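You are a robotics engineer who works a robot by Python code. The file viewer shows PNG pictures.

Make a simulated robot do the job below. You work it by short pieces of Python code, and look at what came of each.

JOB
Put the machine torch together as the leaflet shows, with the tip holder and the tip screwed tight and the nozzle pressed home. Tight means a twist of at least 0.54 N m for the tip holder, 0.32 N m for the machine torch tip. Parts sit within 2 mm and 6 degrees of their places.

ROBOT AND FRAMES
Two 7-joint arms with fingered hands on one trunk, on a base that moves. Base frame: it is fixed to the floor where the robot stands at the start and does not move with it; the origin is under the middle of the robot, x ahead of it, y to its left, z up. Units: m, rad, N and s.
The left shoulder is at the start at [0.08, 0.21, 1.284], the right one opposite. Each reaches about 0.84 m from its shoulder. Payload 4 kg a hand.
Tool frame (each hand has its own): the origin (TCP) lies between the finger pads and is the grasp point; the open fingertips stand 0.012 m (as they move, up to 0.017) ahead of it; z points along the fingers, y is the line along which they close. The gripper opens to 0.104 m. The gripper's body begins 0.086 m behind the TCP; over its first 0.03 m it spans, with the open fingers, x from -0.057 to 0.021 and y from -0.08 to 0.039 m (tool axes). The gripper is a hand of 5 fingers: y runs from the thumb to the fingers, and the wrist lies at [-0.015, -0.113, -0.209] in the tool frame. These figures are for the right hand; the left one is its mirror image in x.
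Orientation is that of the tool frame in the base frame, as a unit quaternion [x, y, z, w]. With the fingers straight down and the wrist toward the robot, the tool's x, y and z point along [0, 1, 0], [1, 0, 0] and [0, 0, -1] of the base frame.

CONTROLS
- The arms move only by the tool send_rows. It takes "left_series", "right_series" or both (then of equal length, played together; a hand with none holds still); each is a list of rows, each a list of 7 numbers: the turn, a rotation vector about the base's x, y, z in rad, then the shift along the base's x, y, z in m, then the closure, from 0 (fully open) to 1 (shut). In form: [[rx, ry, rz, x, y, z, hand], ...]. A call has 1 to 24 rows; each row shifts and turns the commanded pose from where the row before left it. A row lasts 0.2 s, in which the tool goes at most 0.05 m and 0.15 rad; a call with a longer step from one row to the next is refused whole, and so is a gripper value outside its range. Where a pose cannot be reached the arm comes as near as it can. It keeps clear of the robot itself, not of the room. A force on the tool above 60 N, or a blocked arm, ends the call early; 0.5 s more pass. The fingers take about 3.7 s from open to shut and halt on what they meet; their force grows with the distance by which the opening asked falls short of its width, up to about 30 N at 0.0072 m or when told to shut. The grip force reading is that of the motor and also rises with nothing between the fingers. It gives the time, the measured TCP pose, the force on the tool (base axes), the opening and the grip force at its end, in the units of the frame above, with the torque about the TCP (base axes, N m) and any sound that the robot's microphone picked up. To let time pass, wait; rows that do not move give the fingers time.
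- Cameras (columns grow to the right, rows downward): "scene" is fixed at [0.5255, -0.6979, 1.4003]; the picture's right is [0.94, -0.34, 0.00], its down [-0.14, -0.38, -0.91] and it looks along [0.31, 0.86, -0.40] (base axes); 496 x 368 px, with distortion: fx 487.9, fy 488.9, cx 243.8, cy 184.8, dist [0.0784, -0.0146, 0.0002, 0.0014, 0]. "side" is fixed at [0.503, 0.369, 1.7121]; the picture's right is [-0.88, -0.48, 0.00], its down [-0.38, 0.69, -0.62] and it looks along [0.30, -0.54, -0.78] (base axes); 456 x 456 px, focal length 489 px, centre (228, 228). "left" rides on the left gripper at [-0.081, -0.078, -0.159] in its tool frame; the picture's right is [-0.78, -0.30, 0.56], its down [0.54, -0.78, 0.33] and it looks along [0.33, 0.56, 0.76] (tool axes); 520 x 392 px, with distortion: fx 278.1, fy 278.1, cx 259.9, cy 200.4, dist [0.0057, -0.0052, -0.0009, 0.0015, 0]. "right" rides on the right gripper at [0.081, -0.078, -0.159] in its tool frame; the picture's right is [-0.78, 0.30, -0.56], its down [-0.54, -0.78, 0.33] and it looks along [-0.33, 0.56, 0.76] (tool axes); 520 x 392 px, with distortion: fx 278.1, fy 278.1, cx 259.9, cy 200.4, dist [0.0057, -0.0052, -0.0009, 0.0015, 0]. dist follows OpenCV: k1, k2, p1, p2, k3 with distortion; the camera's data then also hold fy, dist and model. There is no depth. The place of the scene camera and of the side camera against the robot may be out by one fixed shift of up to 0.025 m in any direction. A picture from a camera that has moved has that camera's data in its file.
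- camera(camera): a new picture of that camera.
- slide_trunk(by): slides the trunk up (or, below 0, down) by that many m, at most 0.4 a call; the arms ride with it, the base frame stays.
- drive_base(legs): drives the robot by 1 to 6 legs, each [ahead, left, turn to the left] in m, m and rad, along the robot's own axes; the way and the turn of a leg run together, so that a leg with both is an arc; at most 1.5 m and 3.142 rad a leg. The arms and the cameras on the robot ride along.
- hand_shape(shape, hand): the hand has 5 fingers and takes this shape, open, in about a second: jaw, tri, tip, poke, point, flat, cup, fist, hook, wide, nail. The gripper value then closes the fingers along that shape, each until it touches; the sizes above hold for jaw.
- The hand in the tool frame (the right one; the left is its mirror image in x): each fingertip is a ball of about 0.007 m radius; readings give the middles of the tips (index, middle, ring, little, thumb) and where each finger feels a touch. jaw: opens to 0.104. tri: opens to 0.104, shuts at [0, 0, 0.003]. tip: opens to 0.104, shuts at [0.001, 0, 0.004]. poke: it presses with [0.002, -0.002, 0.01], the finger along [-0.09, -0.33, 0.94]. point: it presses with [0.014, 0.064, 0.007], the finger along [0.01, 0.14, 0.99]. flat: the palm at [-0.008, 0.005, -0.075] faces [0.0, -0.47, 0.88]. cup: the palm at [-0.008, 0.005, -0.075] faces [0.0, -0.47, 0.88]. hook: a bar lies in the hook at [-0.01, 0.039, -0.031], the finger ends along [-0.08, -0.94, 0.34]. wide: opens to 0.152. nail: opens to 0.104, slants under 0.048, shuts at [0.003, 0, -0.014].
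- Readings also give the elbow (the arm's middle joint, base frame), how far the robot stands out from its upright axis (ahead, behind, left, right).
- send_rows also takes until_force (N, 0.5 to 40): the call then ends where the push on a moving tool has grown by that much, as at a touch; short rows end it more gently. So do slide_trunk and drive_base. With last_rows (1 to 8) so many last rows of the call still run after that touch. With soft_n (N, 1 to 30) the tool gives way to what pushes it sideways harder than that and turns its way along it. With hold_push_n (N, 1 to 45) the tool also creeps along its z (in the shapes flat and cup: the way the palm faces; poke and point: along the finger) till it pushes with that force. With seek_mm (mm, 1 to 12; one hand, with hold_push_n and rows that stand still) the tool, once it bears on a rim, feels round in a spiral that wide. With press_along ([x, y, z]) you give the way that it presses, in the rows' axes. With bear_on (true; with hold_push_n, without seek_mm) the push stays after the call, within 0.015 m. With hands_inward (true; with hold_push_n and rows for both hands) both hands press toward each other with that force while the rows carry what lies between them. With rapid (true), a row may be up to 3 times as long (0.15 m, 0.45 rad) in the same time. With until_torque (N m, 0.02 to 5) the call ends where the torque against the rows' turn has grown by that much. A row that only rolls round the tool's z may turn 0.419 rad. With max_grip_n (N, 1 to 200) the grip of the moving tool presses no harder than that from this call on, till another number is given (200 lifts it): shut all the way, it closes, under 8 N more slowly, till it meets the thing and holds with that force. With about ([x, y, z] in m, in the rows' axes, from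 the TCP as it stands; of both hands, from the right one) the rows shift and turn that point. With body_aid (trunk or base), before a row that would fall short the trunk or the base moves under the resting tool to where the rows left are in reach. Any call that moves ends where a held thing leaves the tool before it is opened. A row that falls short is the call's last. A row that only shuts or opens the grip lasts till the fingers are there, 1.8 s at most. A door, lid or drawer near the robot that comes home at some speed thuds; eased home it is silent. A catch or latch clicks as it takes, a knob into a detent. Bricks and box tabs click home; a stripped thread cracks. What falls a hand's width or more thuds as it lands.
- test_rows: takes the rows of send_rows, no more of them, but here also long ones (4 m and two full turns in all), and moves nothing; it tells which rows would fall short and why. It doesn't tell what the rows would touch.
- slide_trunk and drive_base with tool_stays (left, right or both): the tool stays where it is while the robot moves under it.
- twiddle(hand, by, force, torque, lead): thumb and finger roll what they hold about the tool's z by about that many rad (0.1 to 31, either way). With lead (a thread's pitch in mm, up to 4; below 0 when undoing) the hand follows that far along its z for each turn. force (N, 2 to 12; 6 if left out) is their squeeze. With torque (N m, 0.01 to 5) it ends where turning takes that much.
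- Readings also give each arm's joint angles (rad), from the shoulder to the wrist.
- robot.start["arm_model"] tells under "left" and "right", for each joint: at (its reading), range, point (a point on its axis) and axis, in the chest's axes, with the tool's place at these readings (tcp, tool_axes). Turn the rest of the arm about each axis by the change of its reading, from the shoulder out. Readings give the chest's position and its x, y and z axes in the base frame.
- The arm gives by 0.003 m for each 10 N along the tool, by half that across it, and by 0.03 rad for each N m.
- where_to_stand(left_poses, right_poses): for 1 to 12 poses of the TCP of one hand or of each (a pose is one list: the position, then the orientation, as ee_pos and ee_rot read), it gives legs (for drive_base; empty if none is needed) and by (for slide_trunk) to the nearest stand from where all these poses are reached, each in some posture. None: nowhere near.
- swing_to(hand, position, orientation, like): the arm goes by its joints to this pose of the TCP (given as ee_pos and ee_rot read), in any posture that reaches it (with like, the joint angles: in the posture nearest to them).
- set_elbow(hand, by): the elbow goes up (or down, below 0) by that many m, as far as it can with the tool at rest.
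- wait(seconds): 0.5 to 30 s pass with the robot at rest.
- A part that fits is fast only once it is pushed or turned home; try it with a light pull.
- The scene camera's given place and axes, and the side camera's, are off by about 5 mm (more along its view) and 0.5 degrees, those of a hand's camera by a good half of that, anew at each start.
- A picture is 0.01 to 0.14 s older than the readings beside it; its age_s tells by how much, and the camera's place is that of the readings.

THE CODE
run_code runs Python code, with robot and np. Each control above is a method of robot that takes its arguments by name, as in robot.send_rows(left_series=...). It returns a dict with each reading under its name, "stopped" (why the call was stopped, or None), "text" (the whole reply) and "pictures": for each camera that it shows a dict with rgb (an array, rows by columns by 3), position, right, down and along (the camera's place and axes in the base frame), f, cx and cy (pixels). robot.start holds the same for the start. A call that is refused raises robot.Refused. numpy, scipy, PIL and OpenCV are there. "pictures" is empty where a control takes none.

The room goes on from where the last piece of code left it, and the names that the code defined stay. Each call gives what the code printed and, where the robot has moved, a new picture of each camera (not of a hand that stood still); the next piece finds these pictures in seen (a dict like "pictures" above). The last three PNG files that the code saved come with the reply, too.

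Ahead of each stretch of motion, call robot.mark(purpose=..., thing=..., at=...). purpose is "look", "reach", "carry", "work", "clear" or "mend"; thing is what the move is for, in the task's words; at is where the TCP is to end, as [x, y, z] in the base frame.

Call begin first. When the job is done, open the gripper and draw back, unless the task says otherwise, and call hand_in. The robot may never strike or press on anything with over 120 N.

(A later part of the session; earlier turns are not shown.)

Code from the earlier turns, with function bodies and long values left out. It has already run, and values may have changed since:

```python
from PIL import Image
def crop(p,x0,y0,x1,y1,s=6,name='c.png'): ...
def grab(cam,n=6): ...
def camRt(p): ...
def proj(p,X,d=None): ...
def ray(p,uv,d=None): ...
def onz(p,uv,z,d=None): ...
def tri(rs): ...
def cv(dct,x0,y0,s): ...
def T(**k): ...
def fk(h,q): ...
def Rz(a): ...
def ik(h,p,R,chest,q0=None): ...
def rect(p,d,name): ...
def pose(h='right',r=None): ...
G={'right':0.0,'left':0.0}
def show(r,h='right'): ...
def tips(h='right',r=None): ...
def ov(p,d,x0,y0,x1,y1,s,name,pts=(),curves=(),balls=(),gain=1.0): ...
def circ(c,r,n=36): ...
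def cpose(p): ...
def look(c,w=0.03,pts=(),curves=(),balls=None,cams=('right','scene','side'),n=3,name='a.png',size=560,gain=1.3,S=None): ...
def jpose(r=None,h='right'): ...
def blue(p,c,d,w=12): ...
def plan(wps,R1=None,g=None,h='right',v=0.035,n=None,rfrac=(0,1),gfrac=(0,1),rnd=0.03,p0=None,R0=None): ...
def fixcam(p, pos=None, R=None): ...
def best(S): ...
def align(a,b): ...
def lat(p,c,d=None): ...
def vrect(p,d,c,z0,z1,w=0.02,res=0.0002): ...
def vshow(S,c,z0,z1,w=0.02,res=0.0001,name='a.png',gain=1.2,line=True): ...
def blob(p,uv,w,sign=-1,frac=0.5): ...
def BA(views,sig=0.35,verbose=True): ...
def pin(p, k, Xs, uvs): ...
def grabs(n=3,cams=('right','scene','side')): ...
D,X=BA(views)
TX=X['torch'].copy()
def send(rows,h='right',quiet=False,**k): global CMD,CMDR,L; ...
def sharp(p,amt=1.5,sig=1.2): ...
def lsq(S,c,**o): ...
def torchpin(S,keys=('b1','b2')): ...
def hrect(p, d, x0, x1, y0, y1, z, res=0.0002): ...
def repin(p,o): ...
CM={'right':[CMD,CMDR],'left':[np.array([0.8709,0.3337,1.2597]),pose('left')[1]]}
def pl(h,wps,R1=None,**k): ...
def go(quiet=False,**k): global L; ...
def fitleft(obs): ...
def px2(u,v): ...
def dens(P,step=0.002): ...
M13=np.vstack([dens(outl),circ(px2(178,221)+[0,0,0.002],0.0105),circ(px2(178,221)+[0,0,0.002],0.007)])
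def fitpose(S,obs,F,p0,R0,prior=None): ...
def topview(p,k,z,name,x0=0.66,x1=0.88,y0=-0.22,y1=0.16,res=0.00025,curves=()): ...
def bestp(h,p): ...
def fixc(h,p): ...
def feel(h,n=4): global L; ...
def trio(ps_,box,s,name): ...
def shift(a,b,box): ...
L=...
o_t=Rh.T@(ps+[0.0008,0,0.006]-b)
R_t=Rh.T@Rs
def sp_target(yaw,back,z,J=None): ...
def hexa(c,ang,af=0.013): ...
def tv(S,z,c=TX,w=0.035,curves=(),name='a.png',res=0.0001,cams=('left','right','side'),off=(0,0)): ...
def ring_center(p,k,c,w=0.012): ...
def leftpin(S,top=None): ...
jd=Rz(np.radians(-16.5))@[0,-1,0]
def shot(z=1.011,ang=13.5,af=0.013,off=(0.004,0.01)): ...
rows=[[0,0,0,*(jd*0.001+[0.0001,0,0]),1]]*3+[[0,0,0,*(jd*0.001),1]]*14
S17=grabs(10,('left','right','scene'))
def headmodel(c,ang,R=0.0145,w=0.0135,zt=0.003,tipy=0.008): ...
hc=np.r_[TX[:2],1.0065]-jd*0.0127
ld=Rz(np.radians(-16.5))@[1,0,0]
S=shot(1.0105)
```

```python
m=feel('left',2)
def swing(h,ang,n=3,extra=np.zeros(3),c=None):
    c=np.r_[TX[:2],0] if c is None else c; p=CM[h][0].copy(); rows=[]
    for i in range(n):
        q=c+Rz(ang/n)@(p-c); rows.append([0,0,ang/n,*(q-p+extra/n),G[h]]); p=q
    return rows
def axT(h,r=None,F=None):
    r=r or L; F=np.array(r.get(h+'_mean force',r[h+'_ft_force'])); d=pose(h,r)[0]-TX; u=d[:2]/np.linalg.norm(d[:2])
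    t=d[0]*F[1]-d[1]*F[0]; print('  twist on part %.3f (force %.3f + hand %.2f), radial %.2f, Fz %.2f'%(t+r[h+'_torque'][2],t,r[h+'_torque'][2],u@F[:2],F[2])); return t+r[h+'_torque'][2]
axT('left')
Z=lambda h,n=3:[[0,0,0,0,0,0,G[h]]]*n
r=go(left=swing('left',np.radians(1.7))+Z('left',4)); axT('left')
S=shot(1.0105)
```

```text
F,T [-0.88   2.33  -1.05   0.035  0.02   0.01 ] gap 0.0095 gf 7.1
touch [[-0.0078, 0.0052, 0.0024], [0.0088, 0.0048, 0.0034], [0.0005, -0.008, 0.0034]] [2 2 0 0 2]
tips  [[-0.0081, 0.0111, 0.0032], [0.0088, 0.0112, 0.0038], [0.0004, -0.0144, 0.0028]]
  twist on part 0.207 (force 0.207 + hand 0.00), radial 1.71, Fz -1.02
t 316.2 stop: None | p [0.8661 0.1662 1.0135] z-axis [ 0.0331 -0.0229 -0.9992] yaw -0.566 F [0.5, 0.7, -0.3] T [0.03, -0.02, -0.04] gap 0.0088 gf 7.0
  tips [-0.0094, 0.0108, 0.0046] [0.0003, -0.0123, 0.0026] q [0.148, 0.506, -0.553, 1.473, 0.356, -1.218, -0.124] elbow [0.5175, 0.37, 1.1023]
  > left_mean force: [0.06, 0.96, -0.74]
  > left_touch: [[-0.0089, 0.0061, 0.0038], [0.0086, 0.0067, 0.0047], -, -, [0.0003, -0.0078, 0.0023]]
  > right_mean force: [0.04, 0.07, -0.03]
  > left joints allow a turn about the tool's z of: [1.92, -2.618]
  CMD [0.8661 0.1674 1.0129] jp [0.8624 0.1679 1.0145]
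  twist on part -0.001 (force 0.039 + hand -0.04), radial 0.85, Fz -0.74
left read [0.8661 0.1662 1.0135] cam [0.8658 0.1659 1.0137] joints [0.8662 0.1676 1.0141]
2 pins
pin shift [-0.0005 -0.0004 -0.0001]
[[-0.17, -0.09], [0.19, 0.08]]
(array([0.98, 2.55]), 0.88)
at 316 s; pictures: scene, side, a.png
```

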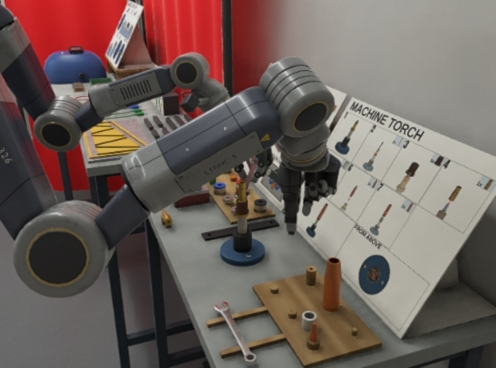

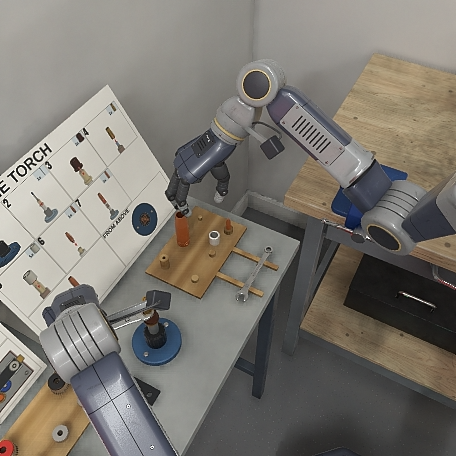

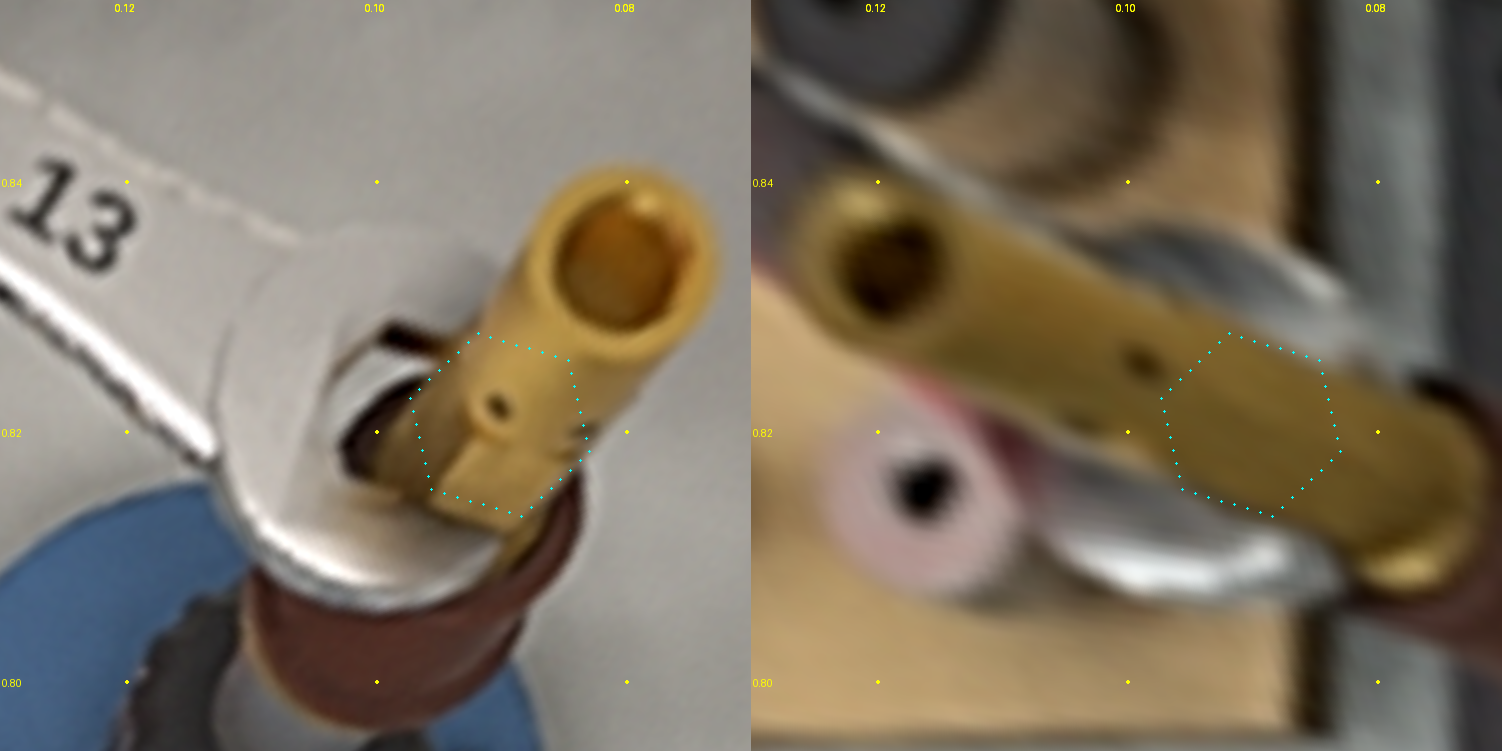

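```python
r=go(left=swing('left',np.radians(0.8),n=8,extra=jd*0.0056),until_force=2.5)
m=feel('left',2); axT('left')
S=shot(1.0105)
```

```text
t 318.1 stop: None | p [0.8626 0.1615 1.0114] z-axis [ 0.0296 -0.0201 -0.9994] yaw -0.549 F [0.0, -0.1, -1.4] T [0.02, 0.0, -0.03] gap 0.009 gf 7.3
  tips [-0.0094, 0.0108, 0.0046] [0.0003, -0.0123, 0.0026] q [0.134, 0.497, -0.557, 1.48, 0.332, -1.218, -0.091] elbow [0.5197, 0.3683, 1.1017]
  > left_touch: [[-0.008, 0.0049, 0.0028], [0.0089, 0.0069, 0.0032], -, -, [0.0003, -0.0081, 0.0031]]
  > left joints allow a turn about the tool's z of: [1.92, -2.618]
  CMD [0.8634 0.1627 1.0129] jp [0.8585 0.1626 1.0124]
F,T [-0.345  0.425 -0.53  -0.005  0.     0.   ] gap 0.009 gf 6.5
touch [[-0.0093, 0.0064, 0.0036], [0.009, 0.0058, 0.004], [-0.0, -0.0083, 0.0022]] [2 2 0 0 2]
tips  [[-0.0094, 0.0108, 0.0046], [0.0084, 0.0111, 0.0035], [0.0003, -0.0123, 0.0026]]
  twist on part 0.040 (force 0.040 + hand 0.00), radial 0.13, Fz -0.55
left read [0.8627 0.1616 1.0116] cam [0.8631 0.1627 1.0131] joints [0.8631 0.1624 1.0129]
2 pins
pin shift [-0.0004 -0.0007 -0.0004]
[[-0.14, -0.02], [0.17, 0.01]]
(array([0.69, 1.81]), 0.89)
at 319 s; pictures: scene, left, side, a.png
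```

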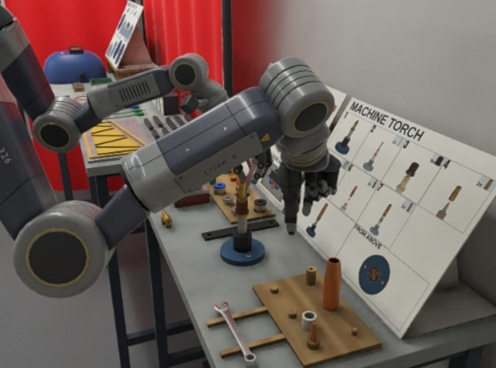

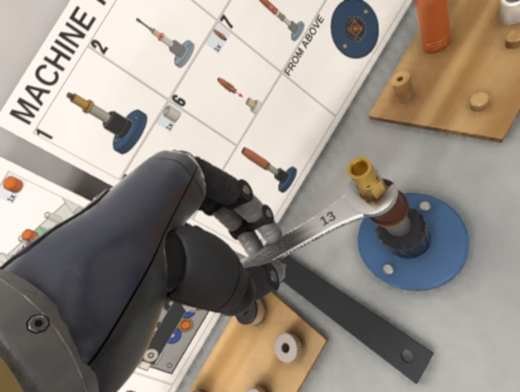

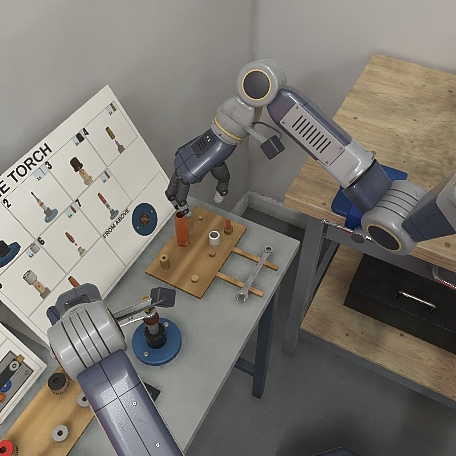

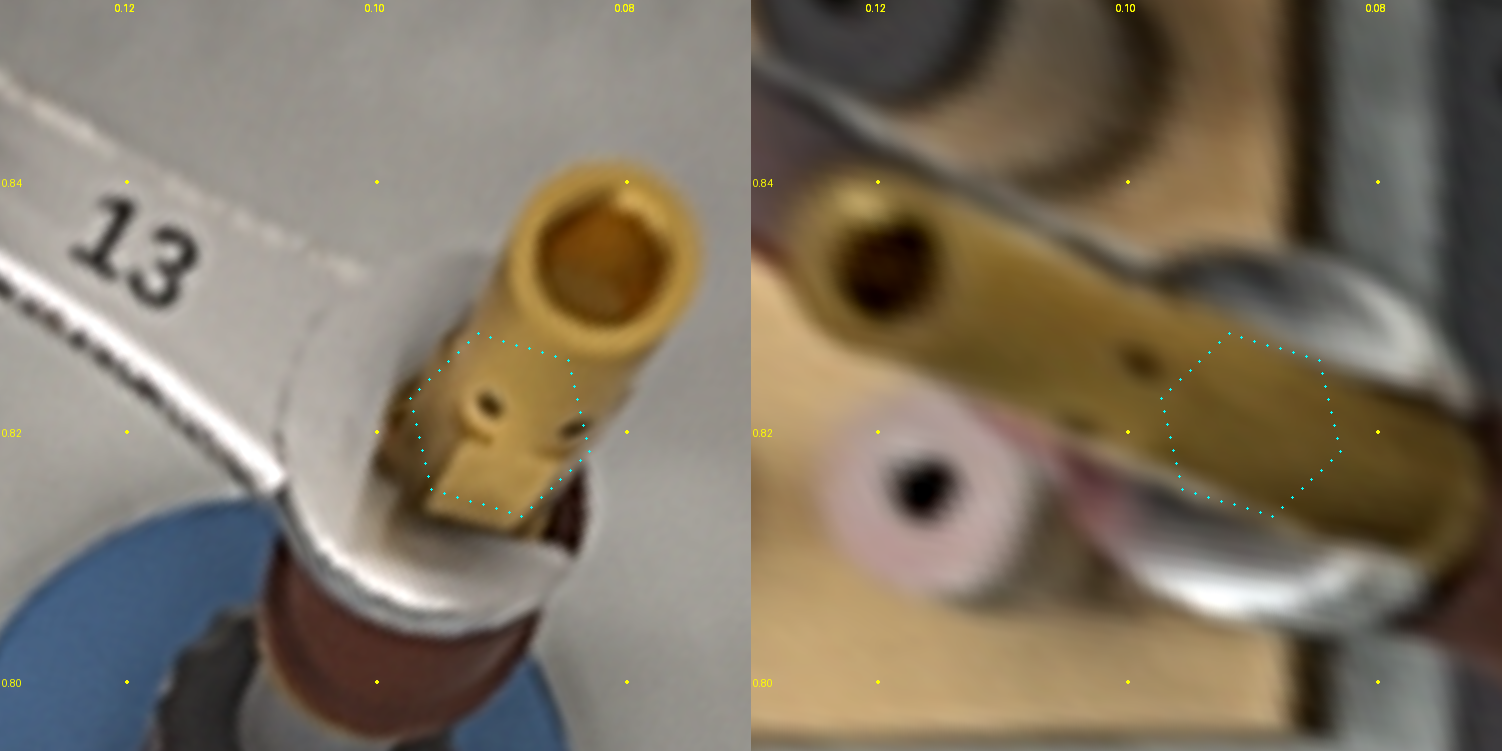

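```python
tot=0; tw=0
for i in range(6):
    st=2.5 if tw<0.35 else 1.5
    r=go(left=swing('left',-np.radians(st),n=2)+Z('left',3),quiet=True); tot+=st
    print(tot,r['stopped'],r.get('left_touch'),r['left_finger_force'],[l for l in r['text'].split('\n') if 'sound' in l]); tw=axT('left')
    if r['stopped'] or tw>0.5 or sum(t is not None for t in r.get('left_touch',[]))<2: break
m=feel('left',2); axT('left')
S=shot(1.0105)
```

```text
2.5 None [[-0.0092, 0.0045, 0.0033], [0.0086, 0.0046, 0.0047], None, None, [0.0, -0.0077, 0.0033]] 7.0 []
  twist on part 0.153 (force 0.163 + hand -0.01), radial 0.54, Fz -0.79
5.0 None [[-0.0085, 0.0048, 0.0032], [0.0083, 0.0052, 0.0038], None, None, [-0.0014, -0.0084, 0.0034]] 6.8 []
  twist on part 0.255 (force 0.285 + hand -0.03), radial -0.06, Fz -0.59
7.5 None [[-0.0086, 0.0039, 0.0035], [0.008, 0.0039, 0.0045], None, None, [0.0003, -0.0083, 0.0046]] 7.3 []
  twist on part 0.308 (force 0.328 + hand -0.02), radial 0.68, Fz -0.63
10.0 None [[-0.0088, 0.0046, 0.0026], [0.0072, 0.0048, 0.0037], None, None, [0.0005, -0.0089, 0.0041]] 7.0 []
  twist on part 0.388 (force 0.398 + hand -0.01), radial -0.06, Fz -0.41
11.5 None [[-0.009, 0.0041, 0.0033], [0.008, 0.0041, 0.0044], None, None, [0.0003, -0.0091, 0.0045]] 7.1 []
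  twist on part 0.438 (force 0.438 + hand 0.00), radial 0.10, Fz -0.47
13.0 None [[-0.009, 0.0041, 0.0034], [0.0088, 0.0024, 0.0041], None, None, [0.0003, -0.0095, 0.0037]] 6.7 []
  twist on part 0.509 (force 0.499 + hand 0.01), radial -0.72, Fz -0.58
F,T [-4.675  3.61  -0.605  0.03   0.02  -0.005] gap 0.0086 gf 6.9
touch [[-0.0094, 0.0044, 0.003], [0.0091, 0.0039, 0.004], [0.0002, -0.0096, 0.004]] [2 2 0 0 2]
tips  [[-0.0095, 0.0107, 0.0027], [0.0089, 0.0098, 0.0036], [0.0005, -0.0154, 0.0043]]
  twist on part 0.475 (force 0.475 + hand 0.00), radial -0.15, Fz -0.92
left read [0.8765 0.1515 1.0133] cam [0.8779 0.152  1.0137] joints [0.8774 0.1512 1.0135]
2 pins
pin shift [-0.0006 -0.0004 -0.0008]
[[-0.47, -0.0], [0.48, 0.0]]
(array([1.73, 2.5 ]), 0.85)
at 327 s; pictures: scene, left, side, a.png
```

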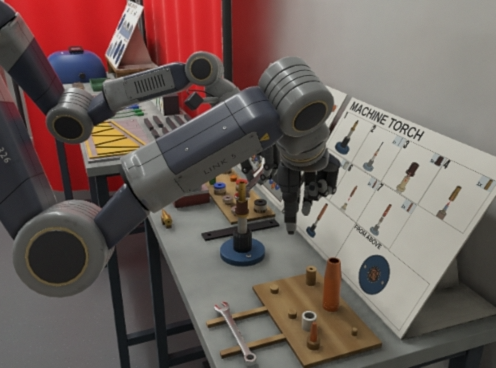

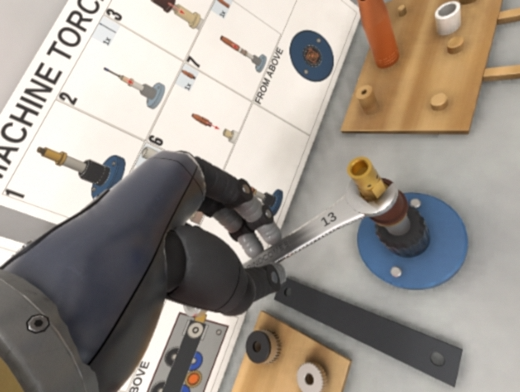

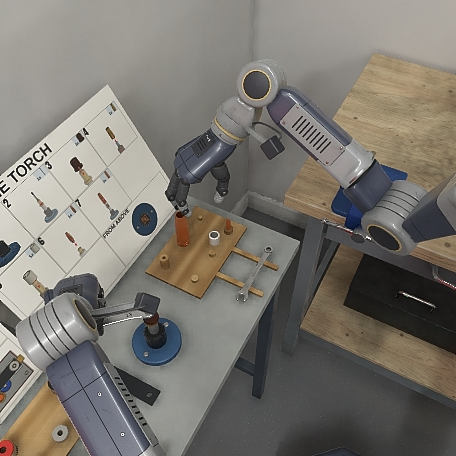

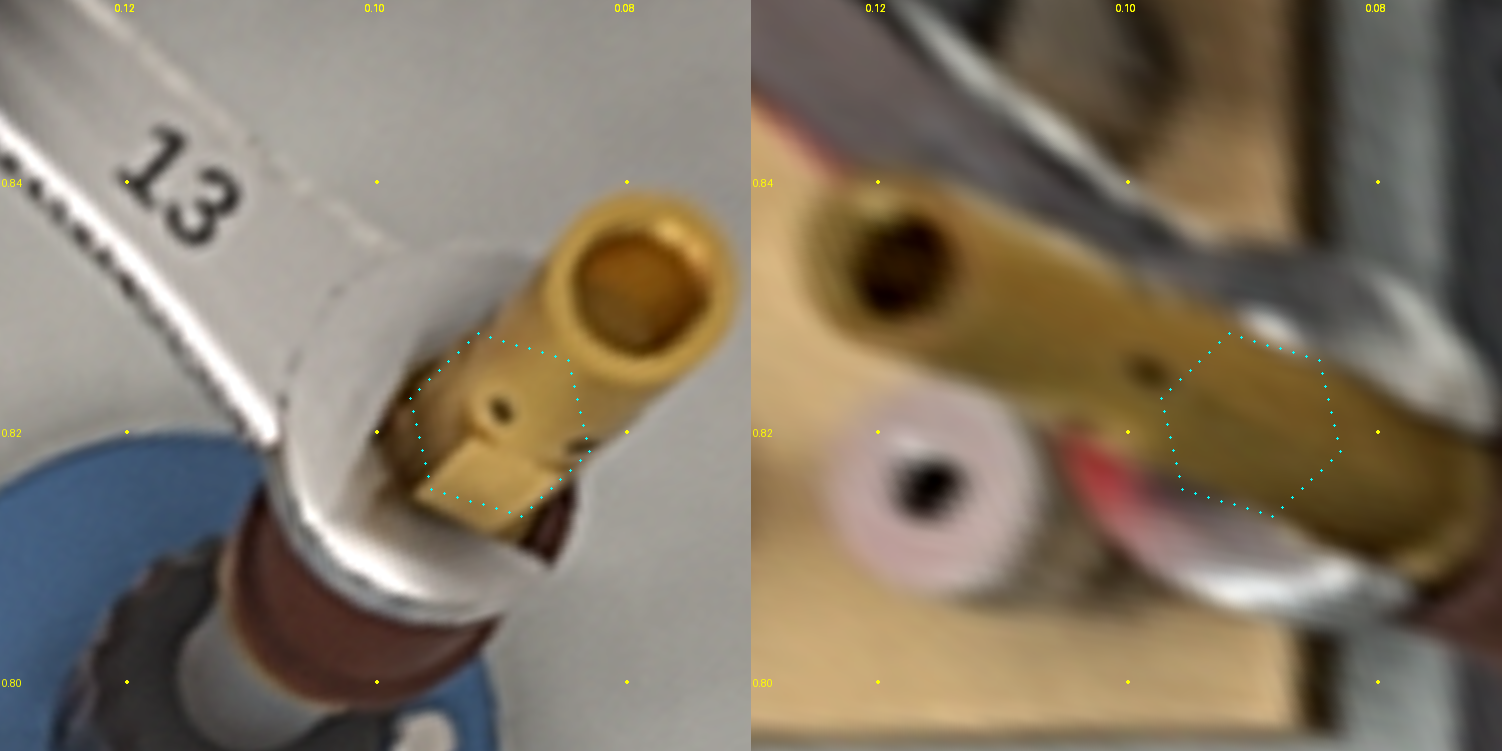

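```python
for i in range(6):
    r=go(left=swing('left',-np.radians(1.8),n=2)+Z('left',4),quiet=True); tot+=1.8
    print(tot,r['stopped'],r.get('left_touch'),r['left_finger_force'],[l for l in r['text'].split('\n') if 'sound' in l or 'heard' in l]); tw=axT('left')
    if r['stopped'] or tw>0.665 or sum(t is not None for t in r.get('left_touch',[]))<2: break
m=feel('left',2); axT('left'); show(L,'left')
S=shot(1.0105)
```

```text
14.8 None [[-0.008, 0.0041, 0.0031], [0.0092, 0.003, 0.004], None, None, [-0.0002, -0.0102, 0.0036]] 7.0 []
  twist on part 0.587 (force 0.577 + hand 0.01), radial -0.53, Fz -0.39
16.6 None [[-0.0094, 0.004, 0.0024], [0.0095, 0.0035, 0.0034], None, None, [-0.0001, -0.01, 0.0044]] 6.6 []
  twist on part 0.645 (force 0.625 + hand 0.02), radial -1.53, Fz -0.70
18.400000000000002 None [[-0.0088, 0.0043, 0.003], [0.0086, 0.0037, 0.0044], None, None, [0.0007, -0.0106, 0.0035]] 6.6 []
  twist on part 0.728 (force 0.688 + hand 0.04), radial -2.22, Fz -0.50
F,T [-7.235  4.48  -0.375  0.03   0.025  0.02 ] gap 0.0079 gf 6.8
touch [[-0.0089, 0.0044, 0.0034], [0.009, 0.0035, 0.0037], [0.0, -0.0101, 0.0042]] [2 2 0 0 2]
tips  [[-0.0089, 0.0109, 0.003], [0.0089, 0.0098, 0.0036], [0.0005, -0.0154, 0.0043]]
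  twist on part 0.670 (force 0.670 + hand 0.00), radial -2.21, Fz -0.37
t 332.1 stop: None | p [0.8806 0.1466 1.0123] z-axis [ 0.0197 -0.0247 -0.9995] yaw -0.868 F [-7.1, 4.5, -0.5] T [0.03, 0.01, 0.0] gap 0.0079 gf 6.8
  tips [-0.0089, 0.0109, 0.003] [0.0005, -0.0154, 0.0043] q [0.131, 0.646, -0.553, 1.272, 0.63, -1.211, -0.464] elbow [0.5564, 0.3714, 1.1248]
  > left_mean force: [-7.18, 4.41, -0.37]
  > left_touch: [[-0.009, 0.0046, 0.0036], [0.0093, 0.0035, 0.0043], -, -, [0.0, -0.01, 0.0042]]
  > right_mean force: [0.06, 0.28, 0.13]
left read [0.8806 0.1466 1.0123] cam [0.8819 0.1466 1.0125] joints [0.8828 0.1481 1.0135]
2 pins
pin shift [ 0.0003 -0.0004 -0.0009]
[[-0.29, 0.11], [0.29, -0.11]]
(array([1.58, 1.42]), 0.83)
at 332 s; pictures: scene, left, side, a.png
```

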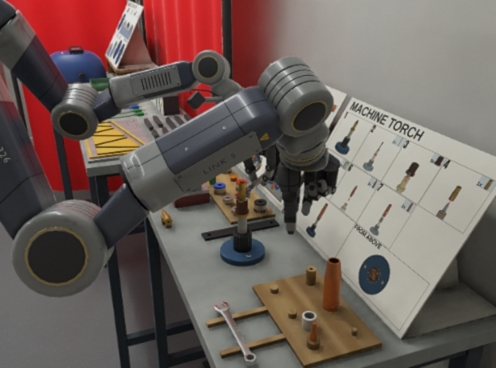

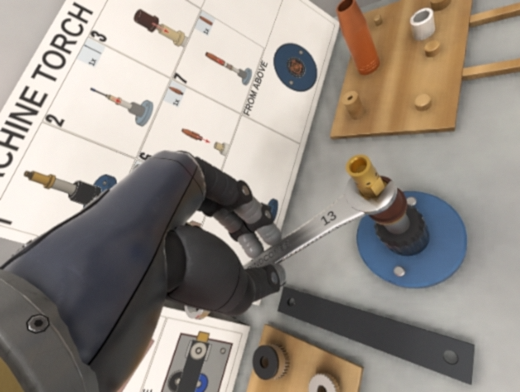

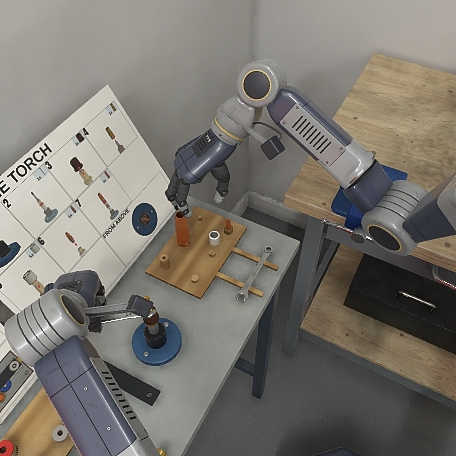

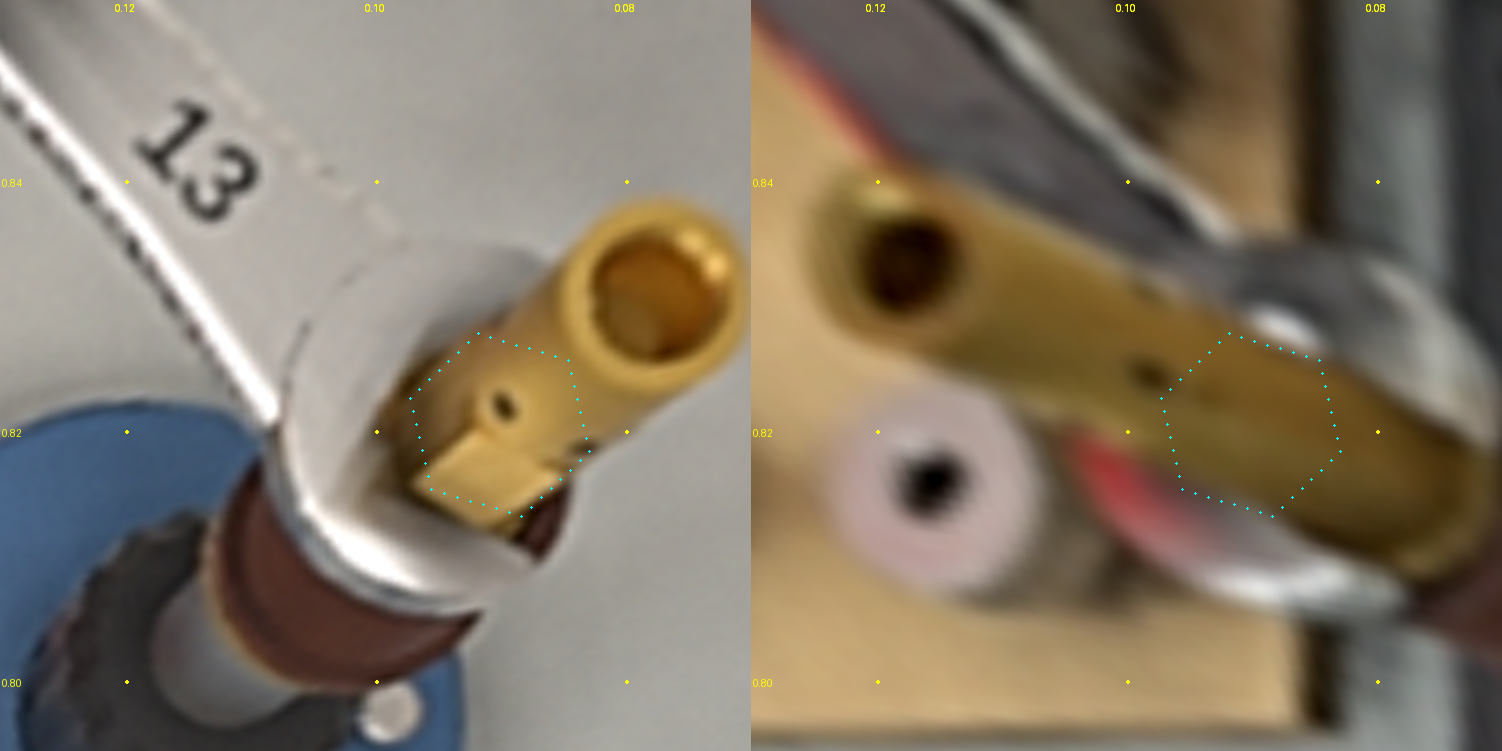

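```python
robot.mark(purpose='clear',thing='tip holder',at=[0.89,0.175,1.013])
r=go(left=swing('left',np.radians(4.0),n=4)+Z('left',4),quiet=True); tw=axT('left'); print(r.get('left_touch'))
if tw>0.06:
    r=go(left=swing('left',np.radians(min(1.5,tw/0.1)),n=2)+Z('left',4),quiet=True); tw=axT('left'); print(r.get('left_touch'))
S=shot(1.009,ang=-0.5)
```

```text
twist on part 0.242 (force 0.222 + hand 0.02), radial -0.39, Fz -0.70
[[-0.0093, 0.0059, 0.003], [0.0098, 0.0058, 0.0039], None, None, [0.0005, -0.0068, 0.0039]]
  twist on part 0.046 (force 0.066 + hand -0.02), radial 0.36, Fz -0.82
[[-0.0091, 0.0063, 0.003], [0.0078, 0.006, 0.0037], None, None, [0.0006, -0.0076, 0.0031]]
left read [0.8792 0.1512 1.0128] cam [0.8781 0.1503 1.0135] joints [0.879  0.1496 1.0129]
2 pins
pin shift [-0.0002 -0.0003 -0.0007]
[[-0.25, 0.05], [0.26, -0.05]]
(array([1.77, 2.64]), 0.83)
at 335 s; pictures: scene, left, side, a.png
```

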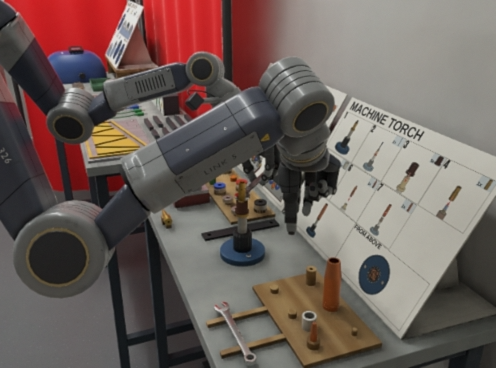

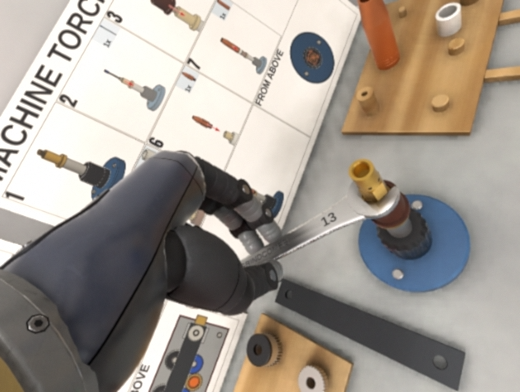

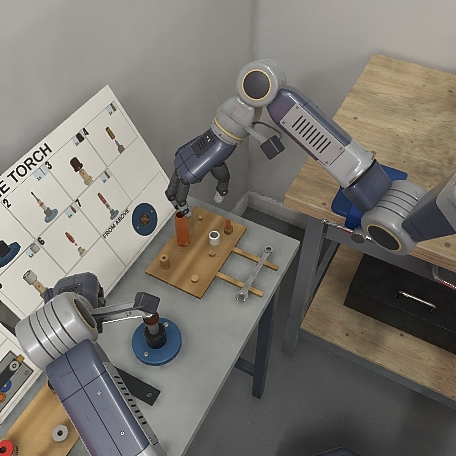

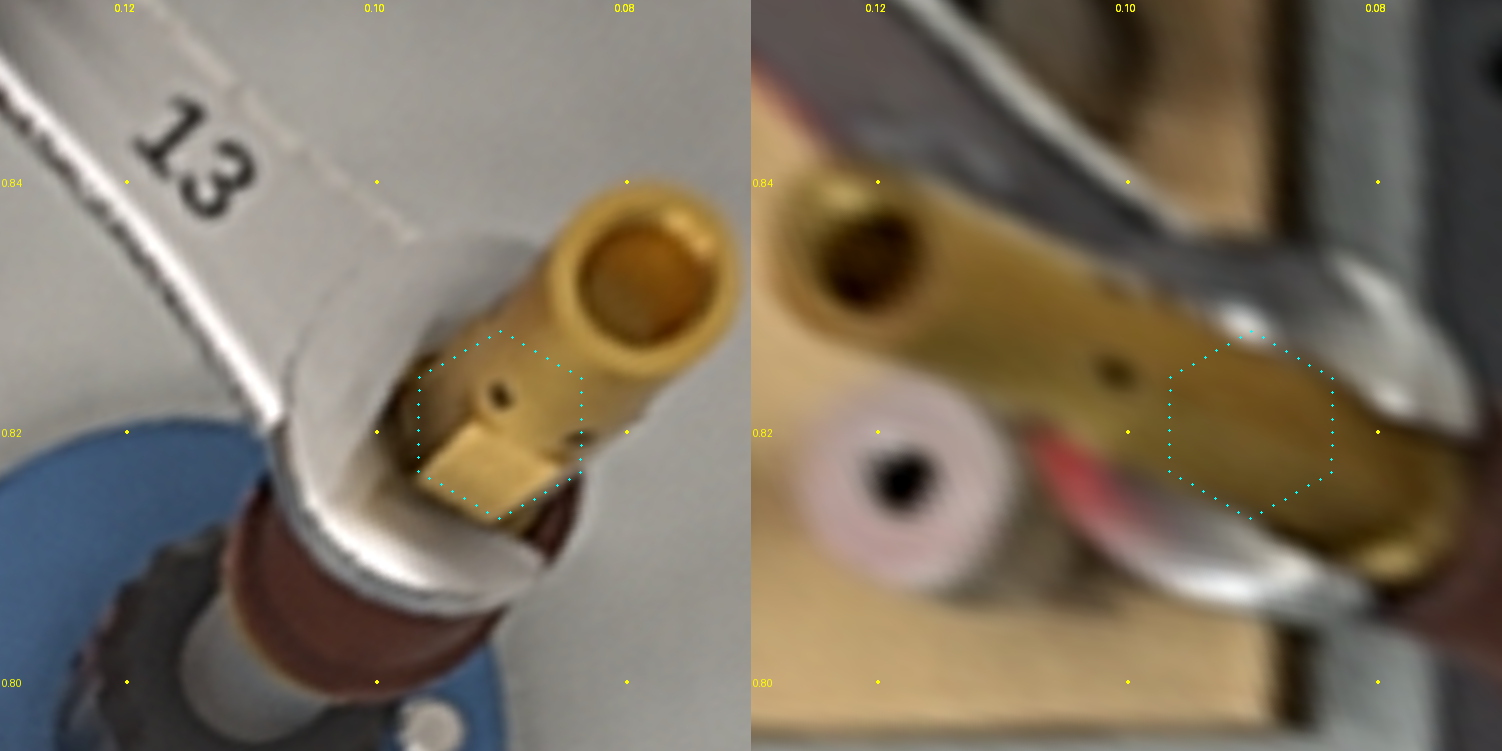

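```python
import inspect
print(CM, G)
print(pose('left'), pose('right'))
print(X)
print(o_t,R_t)
```

```text
{'right': [array([ 0.835, -0.11 ,  1.06 ]), array([[-0.7833,  0.6216, -0.    ],
       [ 0.6216,  0.7833, -0.    ],
       [-0.    ,  0.    , -1.    ]])], 'left': [array([0.8785, 0.1513, 1.0129]), array([[ 0.7022,  0.7113,  0.0311],
       [ 0.712 , -0.7015, -0.0306],
       [ 0.    ,  0.0436, -0.999 ]])]} {'right': 0.55, 'left': 1.0}
(array([0.8792, 0.1512, 1.0128]), array([[ 0.7005,  0.7133,  0.025 ],
       [ 0.7137, -0.6999, -0.0285],
       [-0.0029,  0.0378, -0.9993]])) (array([ 0.8355, -0.1101,  1.0595]), array([[-0.7834,  0.6215, -0.005 ],
       [ 0.6215,  0.7834,  0.0039],
       [ 0.0063, -0.0001, -1.    ]]))
{'b1': array([0.8208, 0.0572, 0.8963]), 'b2': array([0.8196, 0.1232, 0.8968]), 'c1': array([ 0.7972, -0.0254,  0.8874]), 'c2': array([ 0.7994, -0.2235,  0.8886]), 'c3': array([ 0.9284, -0.2218,  0.8882]), 'c4': array([ 0.9267, -0.0238,  0.8866]), 'dif': array([ 0.841 , -0.1559,  0.9112]), 'ins': array([ 0.8488, -0.0623,  0.9148]), 'ins2': array([ 0.8438, -0.0916,  0.9136]), 'lhead': array([ 0.8986, -0.0546,  0.9896]), 'lhold': array([ 0.8967, -0.0535,  0.9183]), 'lring': array([0.7319, 0.1335, 0.8895]), 'noz': array([ 0.8975, -0.1231,  0.9773]), 'p1': array([ 0.8269, -0.0542,  0.897 ]), 'p2': array([ 0.828 , -0.1239,  0.8966]), 'sring': array([ 0.7313, -0.1886,  0.8937]), 'th': array([ 0.8984, -0.1925,  0.9243]), 'tip': array([ 0.8291, -0.1931,  0.9295]), 'torch': array([0.8206, 0.0902, 1.0082]), 'thtop': array([0.8206, 0.0902, 1.0355])}
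[-0.0097  0.     -0.0011] [[-0.      1.      0.    ]
 [ 0.999  -0.      0.0436]
 [ 0.0436  0.     -0.999 ]]
at 335 s; pictures: none, as the robot has not moved
```

```python
S=grabs(3,('left','right','scene','side'))
W=Image.new('RGB',(1040,392+456))
W.paste(Image.fromarray(S['left']['rgb']),(0,0));W.paste(Image.fromarray(S['right']['rgb']),(520,0));W.paste(Image.fromarray(S['scene']['rgb']),(0,392));W.paste(Image.fromarray(S['side']['rgb']),(520,392))
W=W.resize((1560,1272),Image.LANCZOS);W.save('a.png')
print(L['text'])
```

```text
t: 335.1
left_ee_pos: [0.8792, 0.1512, 1.0128]
left_ee_rot: [0.922, 0.387, 0.006, 0.018]
left_ft_force: [-1.1, -0.2, 0.1]
left_mean force: [-0.31, 0.8, -0.82]
left_torque: [0.01, -0.02, -0.02]
left_finger_gap: 0.0089
left_finger_force: 6.8
left_shape: tri
left_fingertips: [[-0.0094, 0.0118, 0.0041], [0.0069, 0.0121, 0.005], [0.0255, -0.0051, -0.0662], [0.0369, -0.0049, -0.0709], [0.0009, -0.0117, 0.0032]]
left_touch: [[-0.0091, 0.0063, 0.003], [0.0078, 0.006, 0.0037], -, -, [0.0006, -0.0076, 0.0031]]
left_joint angles: [0.134, 0.6, -0.552, 1.339, 0.546, -1.206, -0.358]
left_elbow: [0.5439, 0.3732, 1.117]
right_ee_pos: [0.8355, -0.1101, 1.0595]
right_ee_rot: [0.329, 0.944, 0.001, -0.003]
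right_ft_force: [-0.2, 0.1, 0.3]
right_mean force: [-0.18, 0.0, 0.05]
right_torque: [-0.01, 0.02, -0.01]
right_finger_gap: 0.0439
right_finger_force: 0.0
right_shape: tri
right_fingertips: [[0.0087, 0.0302, 0.0043], [-0.0093, 0.0311, 0.0037], [-0.0251, -0.0064, -0.0562], [-0.0368, -0.0083, -0.0626], [0.0004, -0.0313, 0.0022]]
right_joint angles: [0.648, 0.635, -0.489, 1.47, 0.852, -1.635, -0.859]
right_elbow: [0.5159, -0.1845, 1.1206]
left joints allow a turn about the tool's z of: [1.571, -2.618]
trunk travel left (down, up): [-0.749, 0.091]
robot x, y, heading: [0.3093, 0.1316, -0.003]
stands out: [0.625, 0.27, 0.305, 0.386]
chest position: [0.3148, 0.1284, 1.373]
chest axes: [[1.0, -0.0035, -0.0028], [0.0035, 1.0, 0.0005], [0.0028, -0.0005, 1.0]]
at 335 s; pictures: a.png
```

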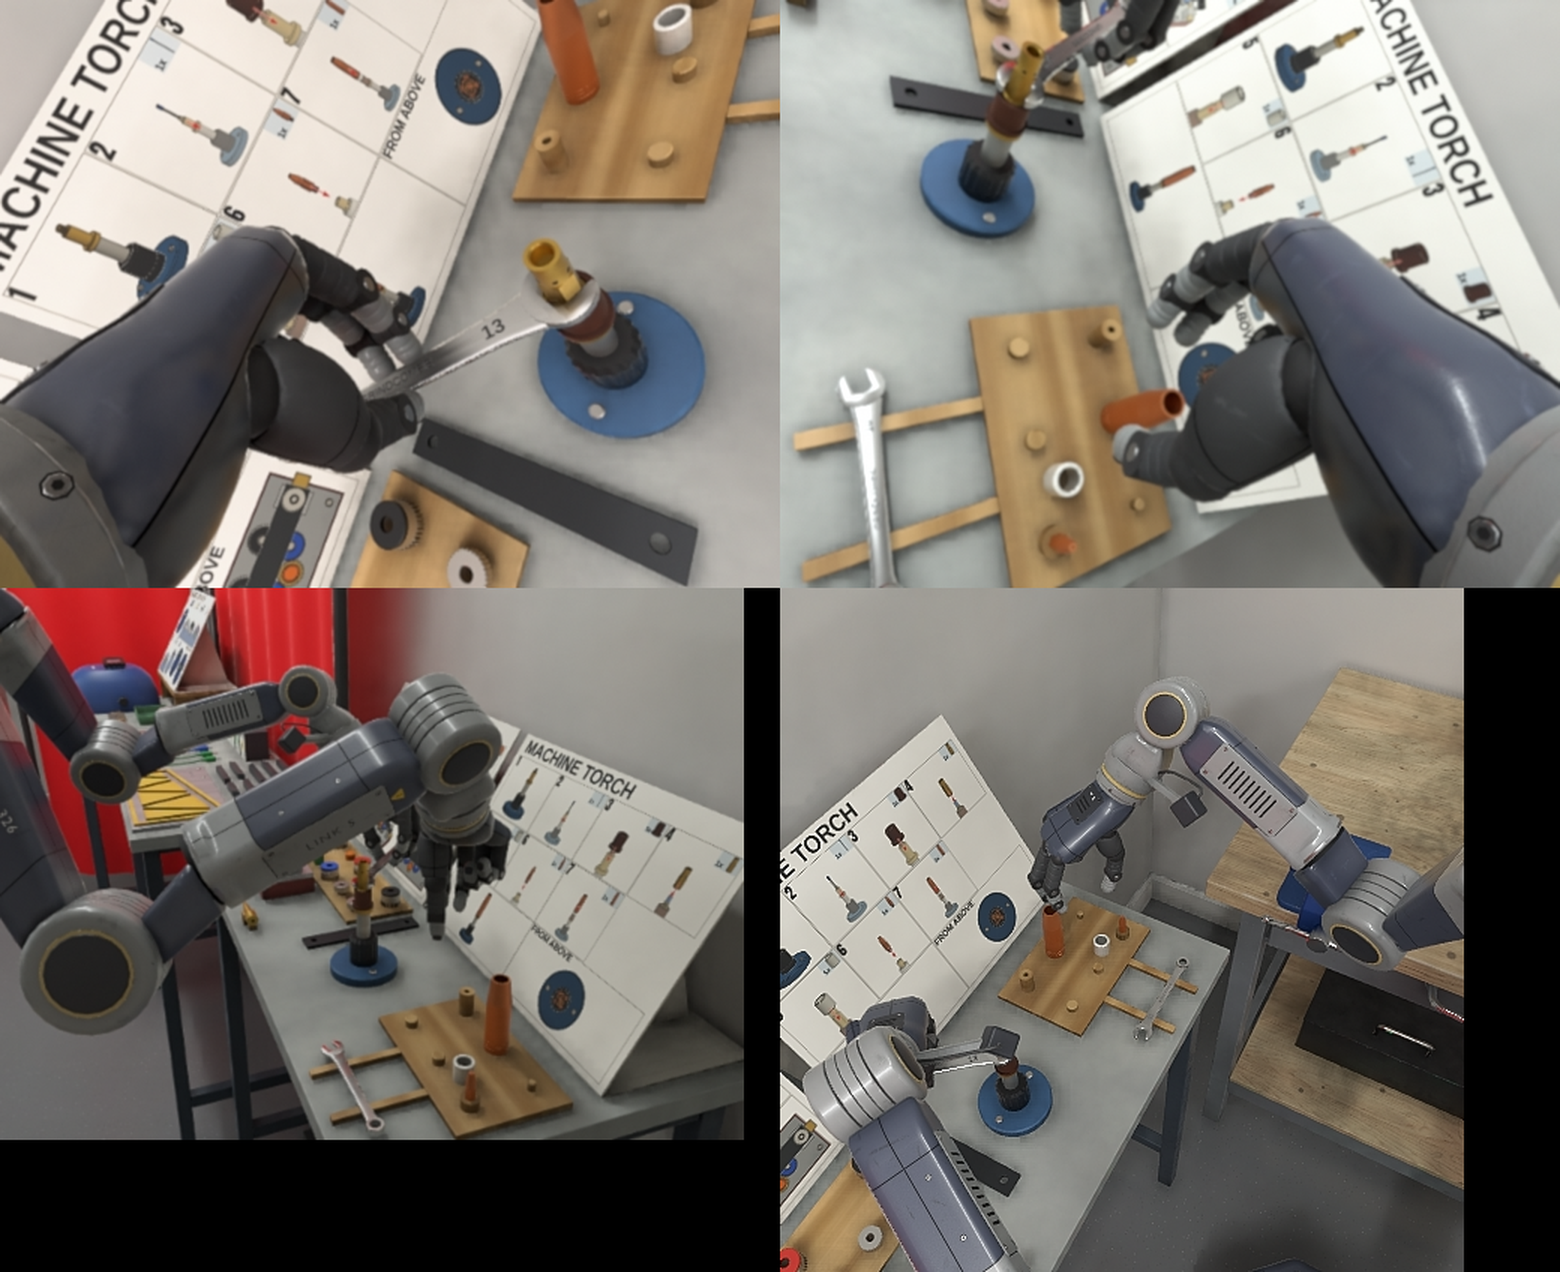

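```python
d=np.array([0.5,0.866,0])
robot.mark(purpose='clear',thing='13 mm spanner',at=list(CM['left'][0]+d*0.022))
rows=[[0,0,0,*(d*0.022/8),1.0]]*8
r=go(left=rows,until_force=3)
feel('left',2)
```

```text
t 336.4 stop: stopped in row 4 (left hand): the force on the tool changed by as much as was asked; the commanded pose now lies on the row's line, as far along as the tool got | p [0.8812 0.1558 1.0127] z-axis [ 0.025  -0.0285 -0.9993] yaw -0.776 F [0.8, 1.7, 0.3] T [-0.03, 0.0, -0.03] gap 0.0081 gf 6.8
  tips [-0.0094, 0.0118, 0.0041] [-0.0002, -0.0132, 0.0032] q [0.143, 0.604, -0.546, 1.335, 0.553, -1.208, -0.37] elbow [0.5433, 0.3704, 1.1184]
  > left_touch: [[-0.0092, 0.0053, 0.0041], [0.0093, 0.0059, 0.006], -, -, [-0.0007, -0.0064, 0.003]]
  > left joints allow a turn about the tool's z of: [1.396, -2.618]
  > stopped in row 4 (left hand): the force on the tool changed by as much as was asked; the commanded pose now lies on the row's line, as far along as the tool got
  CMD [0.8812 0.1558 1.0129] jp [0.8781 0.1554 1.0164]
F,T [ 1.295  2.285 -0.57  -0.015 -0.01  -0.015] gap 0.0081 gf 6.8
touch [[-0.0086, 0.006, 0.004], [0.0088, 0.0062, 0.0054], [0.0002, -0.0074, 0.0032]] [2 2 0 0 2]
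tips  [[-0.0094, 0.0118, 0.0041], [0.0094, 0.0118, 0.0052], [0.0007, -0.0136, 0.0034]]
at 337 s; pictures: scene, left, side
```

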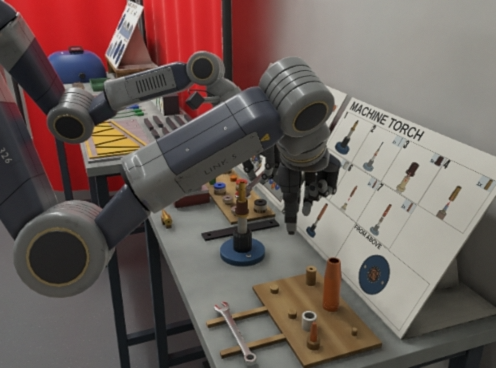

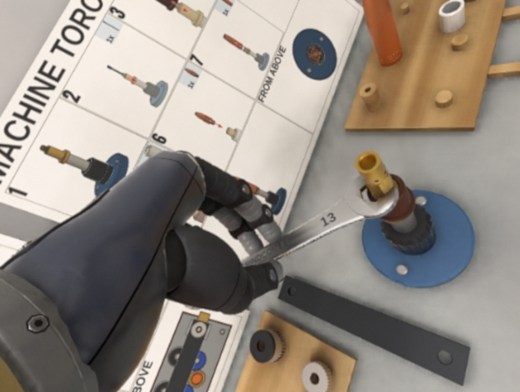

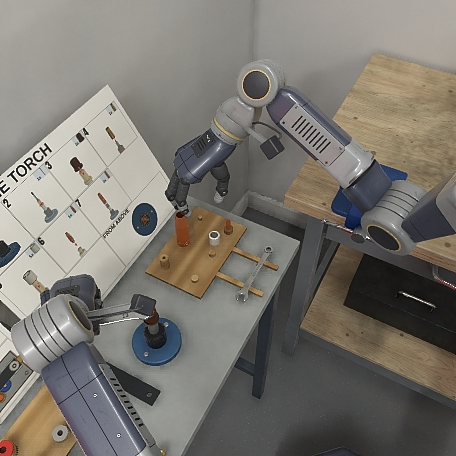

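```python
axT('left')
rows=swing('left',np.radians(0.5),2,extra=d*0.0005)+[[0,0,0,*(d*0.0165/7),1.0]]*7
r=go(left=rows,until_force=6)
feel('left',2); axT('left')
S=grabs(3,('left','right'))
look(np.array([0.835,0.105,1.013]),w=0.05,cams=('left','right'),S=S,balls=[],size=700)
```

```text
twist on part 0.055 (force 0.075 + hand -0.02), radial 2.41, Fz -0.86
t 340.1 stop: None | p [0.8874 0.1673 1.0123] z-axis [ 0.0262 -0.0258 -0.9993] yaw -0.765 F [-0.1, 0.6, -0.4] T [-0.03, 0.04, -0.01] gap 0.0077 gf 6.7
  tips [-0.0094, 0.0118, 0.0041] [-0.0012, -0.0121, 0.0035] q [0.161, 0.614, -0.536, 1.316, 0.569, -1.21, -0.396] elbow [0.5474, 0.3751, 1.1174]
  > left_touch: [[-0.0084, 0.0073, 0.0049], [0.008, 0.0054, 0.0047], -, -, [-0.0013, -0.0075, 0.0046]]
  > left joints allow a turn about the tool's z of: [1.396, -2.618]
  CMD [0.8891 0.171  1.0129] jp [0.8842 0.1665 1.016 ]
F,T [ 0.015 -0.39  -0.795 -0.005  0.    -0.01 ] gap 0.0074 gf 6.8
touch [[-0.0091, 0.0074, 0.0038], [0.0085, 0.006, 0.0035], [-0.0012, -0.007, 0.0048]] [2 2 0 0 2]
tips  [[-0.0094, 0.0118, 0.0041], [0.0084, 0.0108, 0.0054], [-0.0012, -0.0121, 0.0035]]
  twist on part -0.029 (force -0.029 + hand 0.00), radial -0.08, Fz -0.80
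left x0,y0,s 282 99 4 offset 0
right x0,y0,s 123 -7 7 offset 700
at 341 s; pictures: scene, left, side, a.png
```

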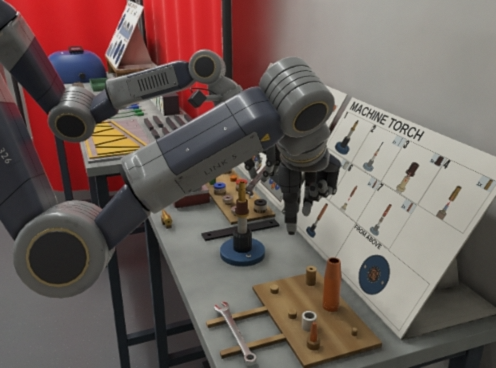

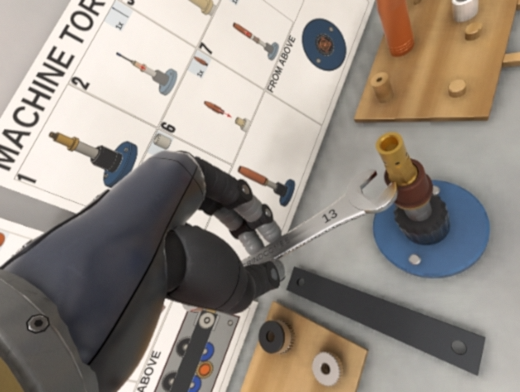

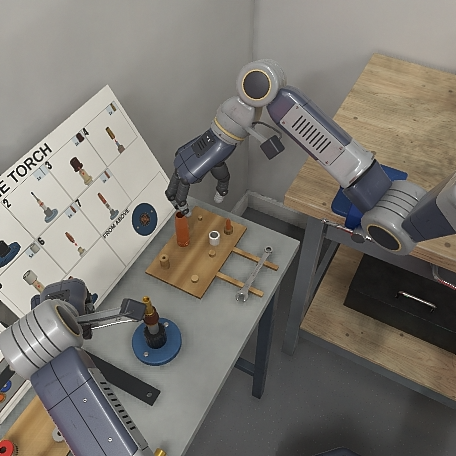

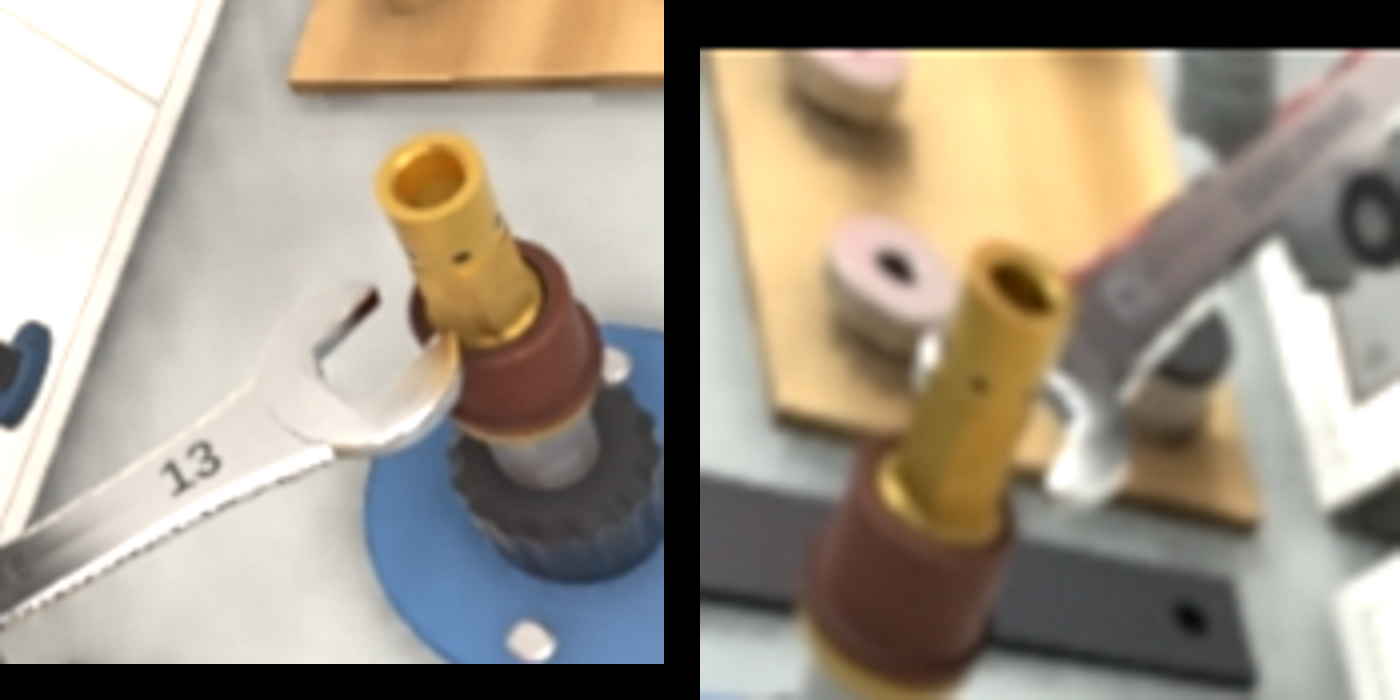

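```python
p,R=pose('left'); print(np.array(M13).shape)
M=np.array(M13); 
if M.shape[1]==2: M=np.c_[M,np.zeros(len(M))]
print(M.min(0),M.max(0))
pts=p+(R@(o_t[:,None]+R_t@M.T)).T
S=grabs(3,('left','right','scene'))
look(p+R@o_t,w=0.09,curves=[pts],cams=('left','right'),S=S,balls=[],size=900)
look(p,w=0.03,cams=('left',),S=S,balls=[],size=900,name='b.png',gain=1.8)
```

```text
(238, 3)
[-0.013  -0.0841  0.    ] [0.0164 0.0878 0.002 ]
left x0,y0,s 141 113 3 offset 0
right x0,y0,s 126 -65 5 offset 900
left x0,y0,s 221 211 10 offset 0
at 341 s; pictures: a.png, b.png
```

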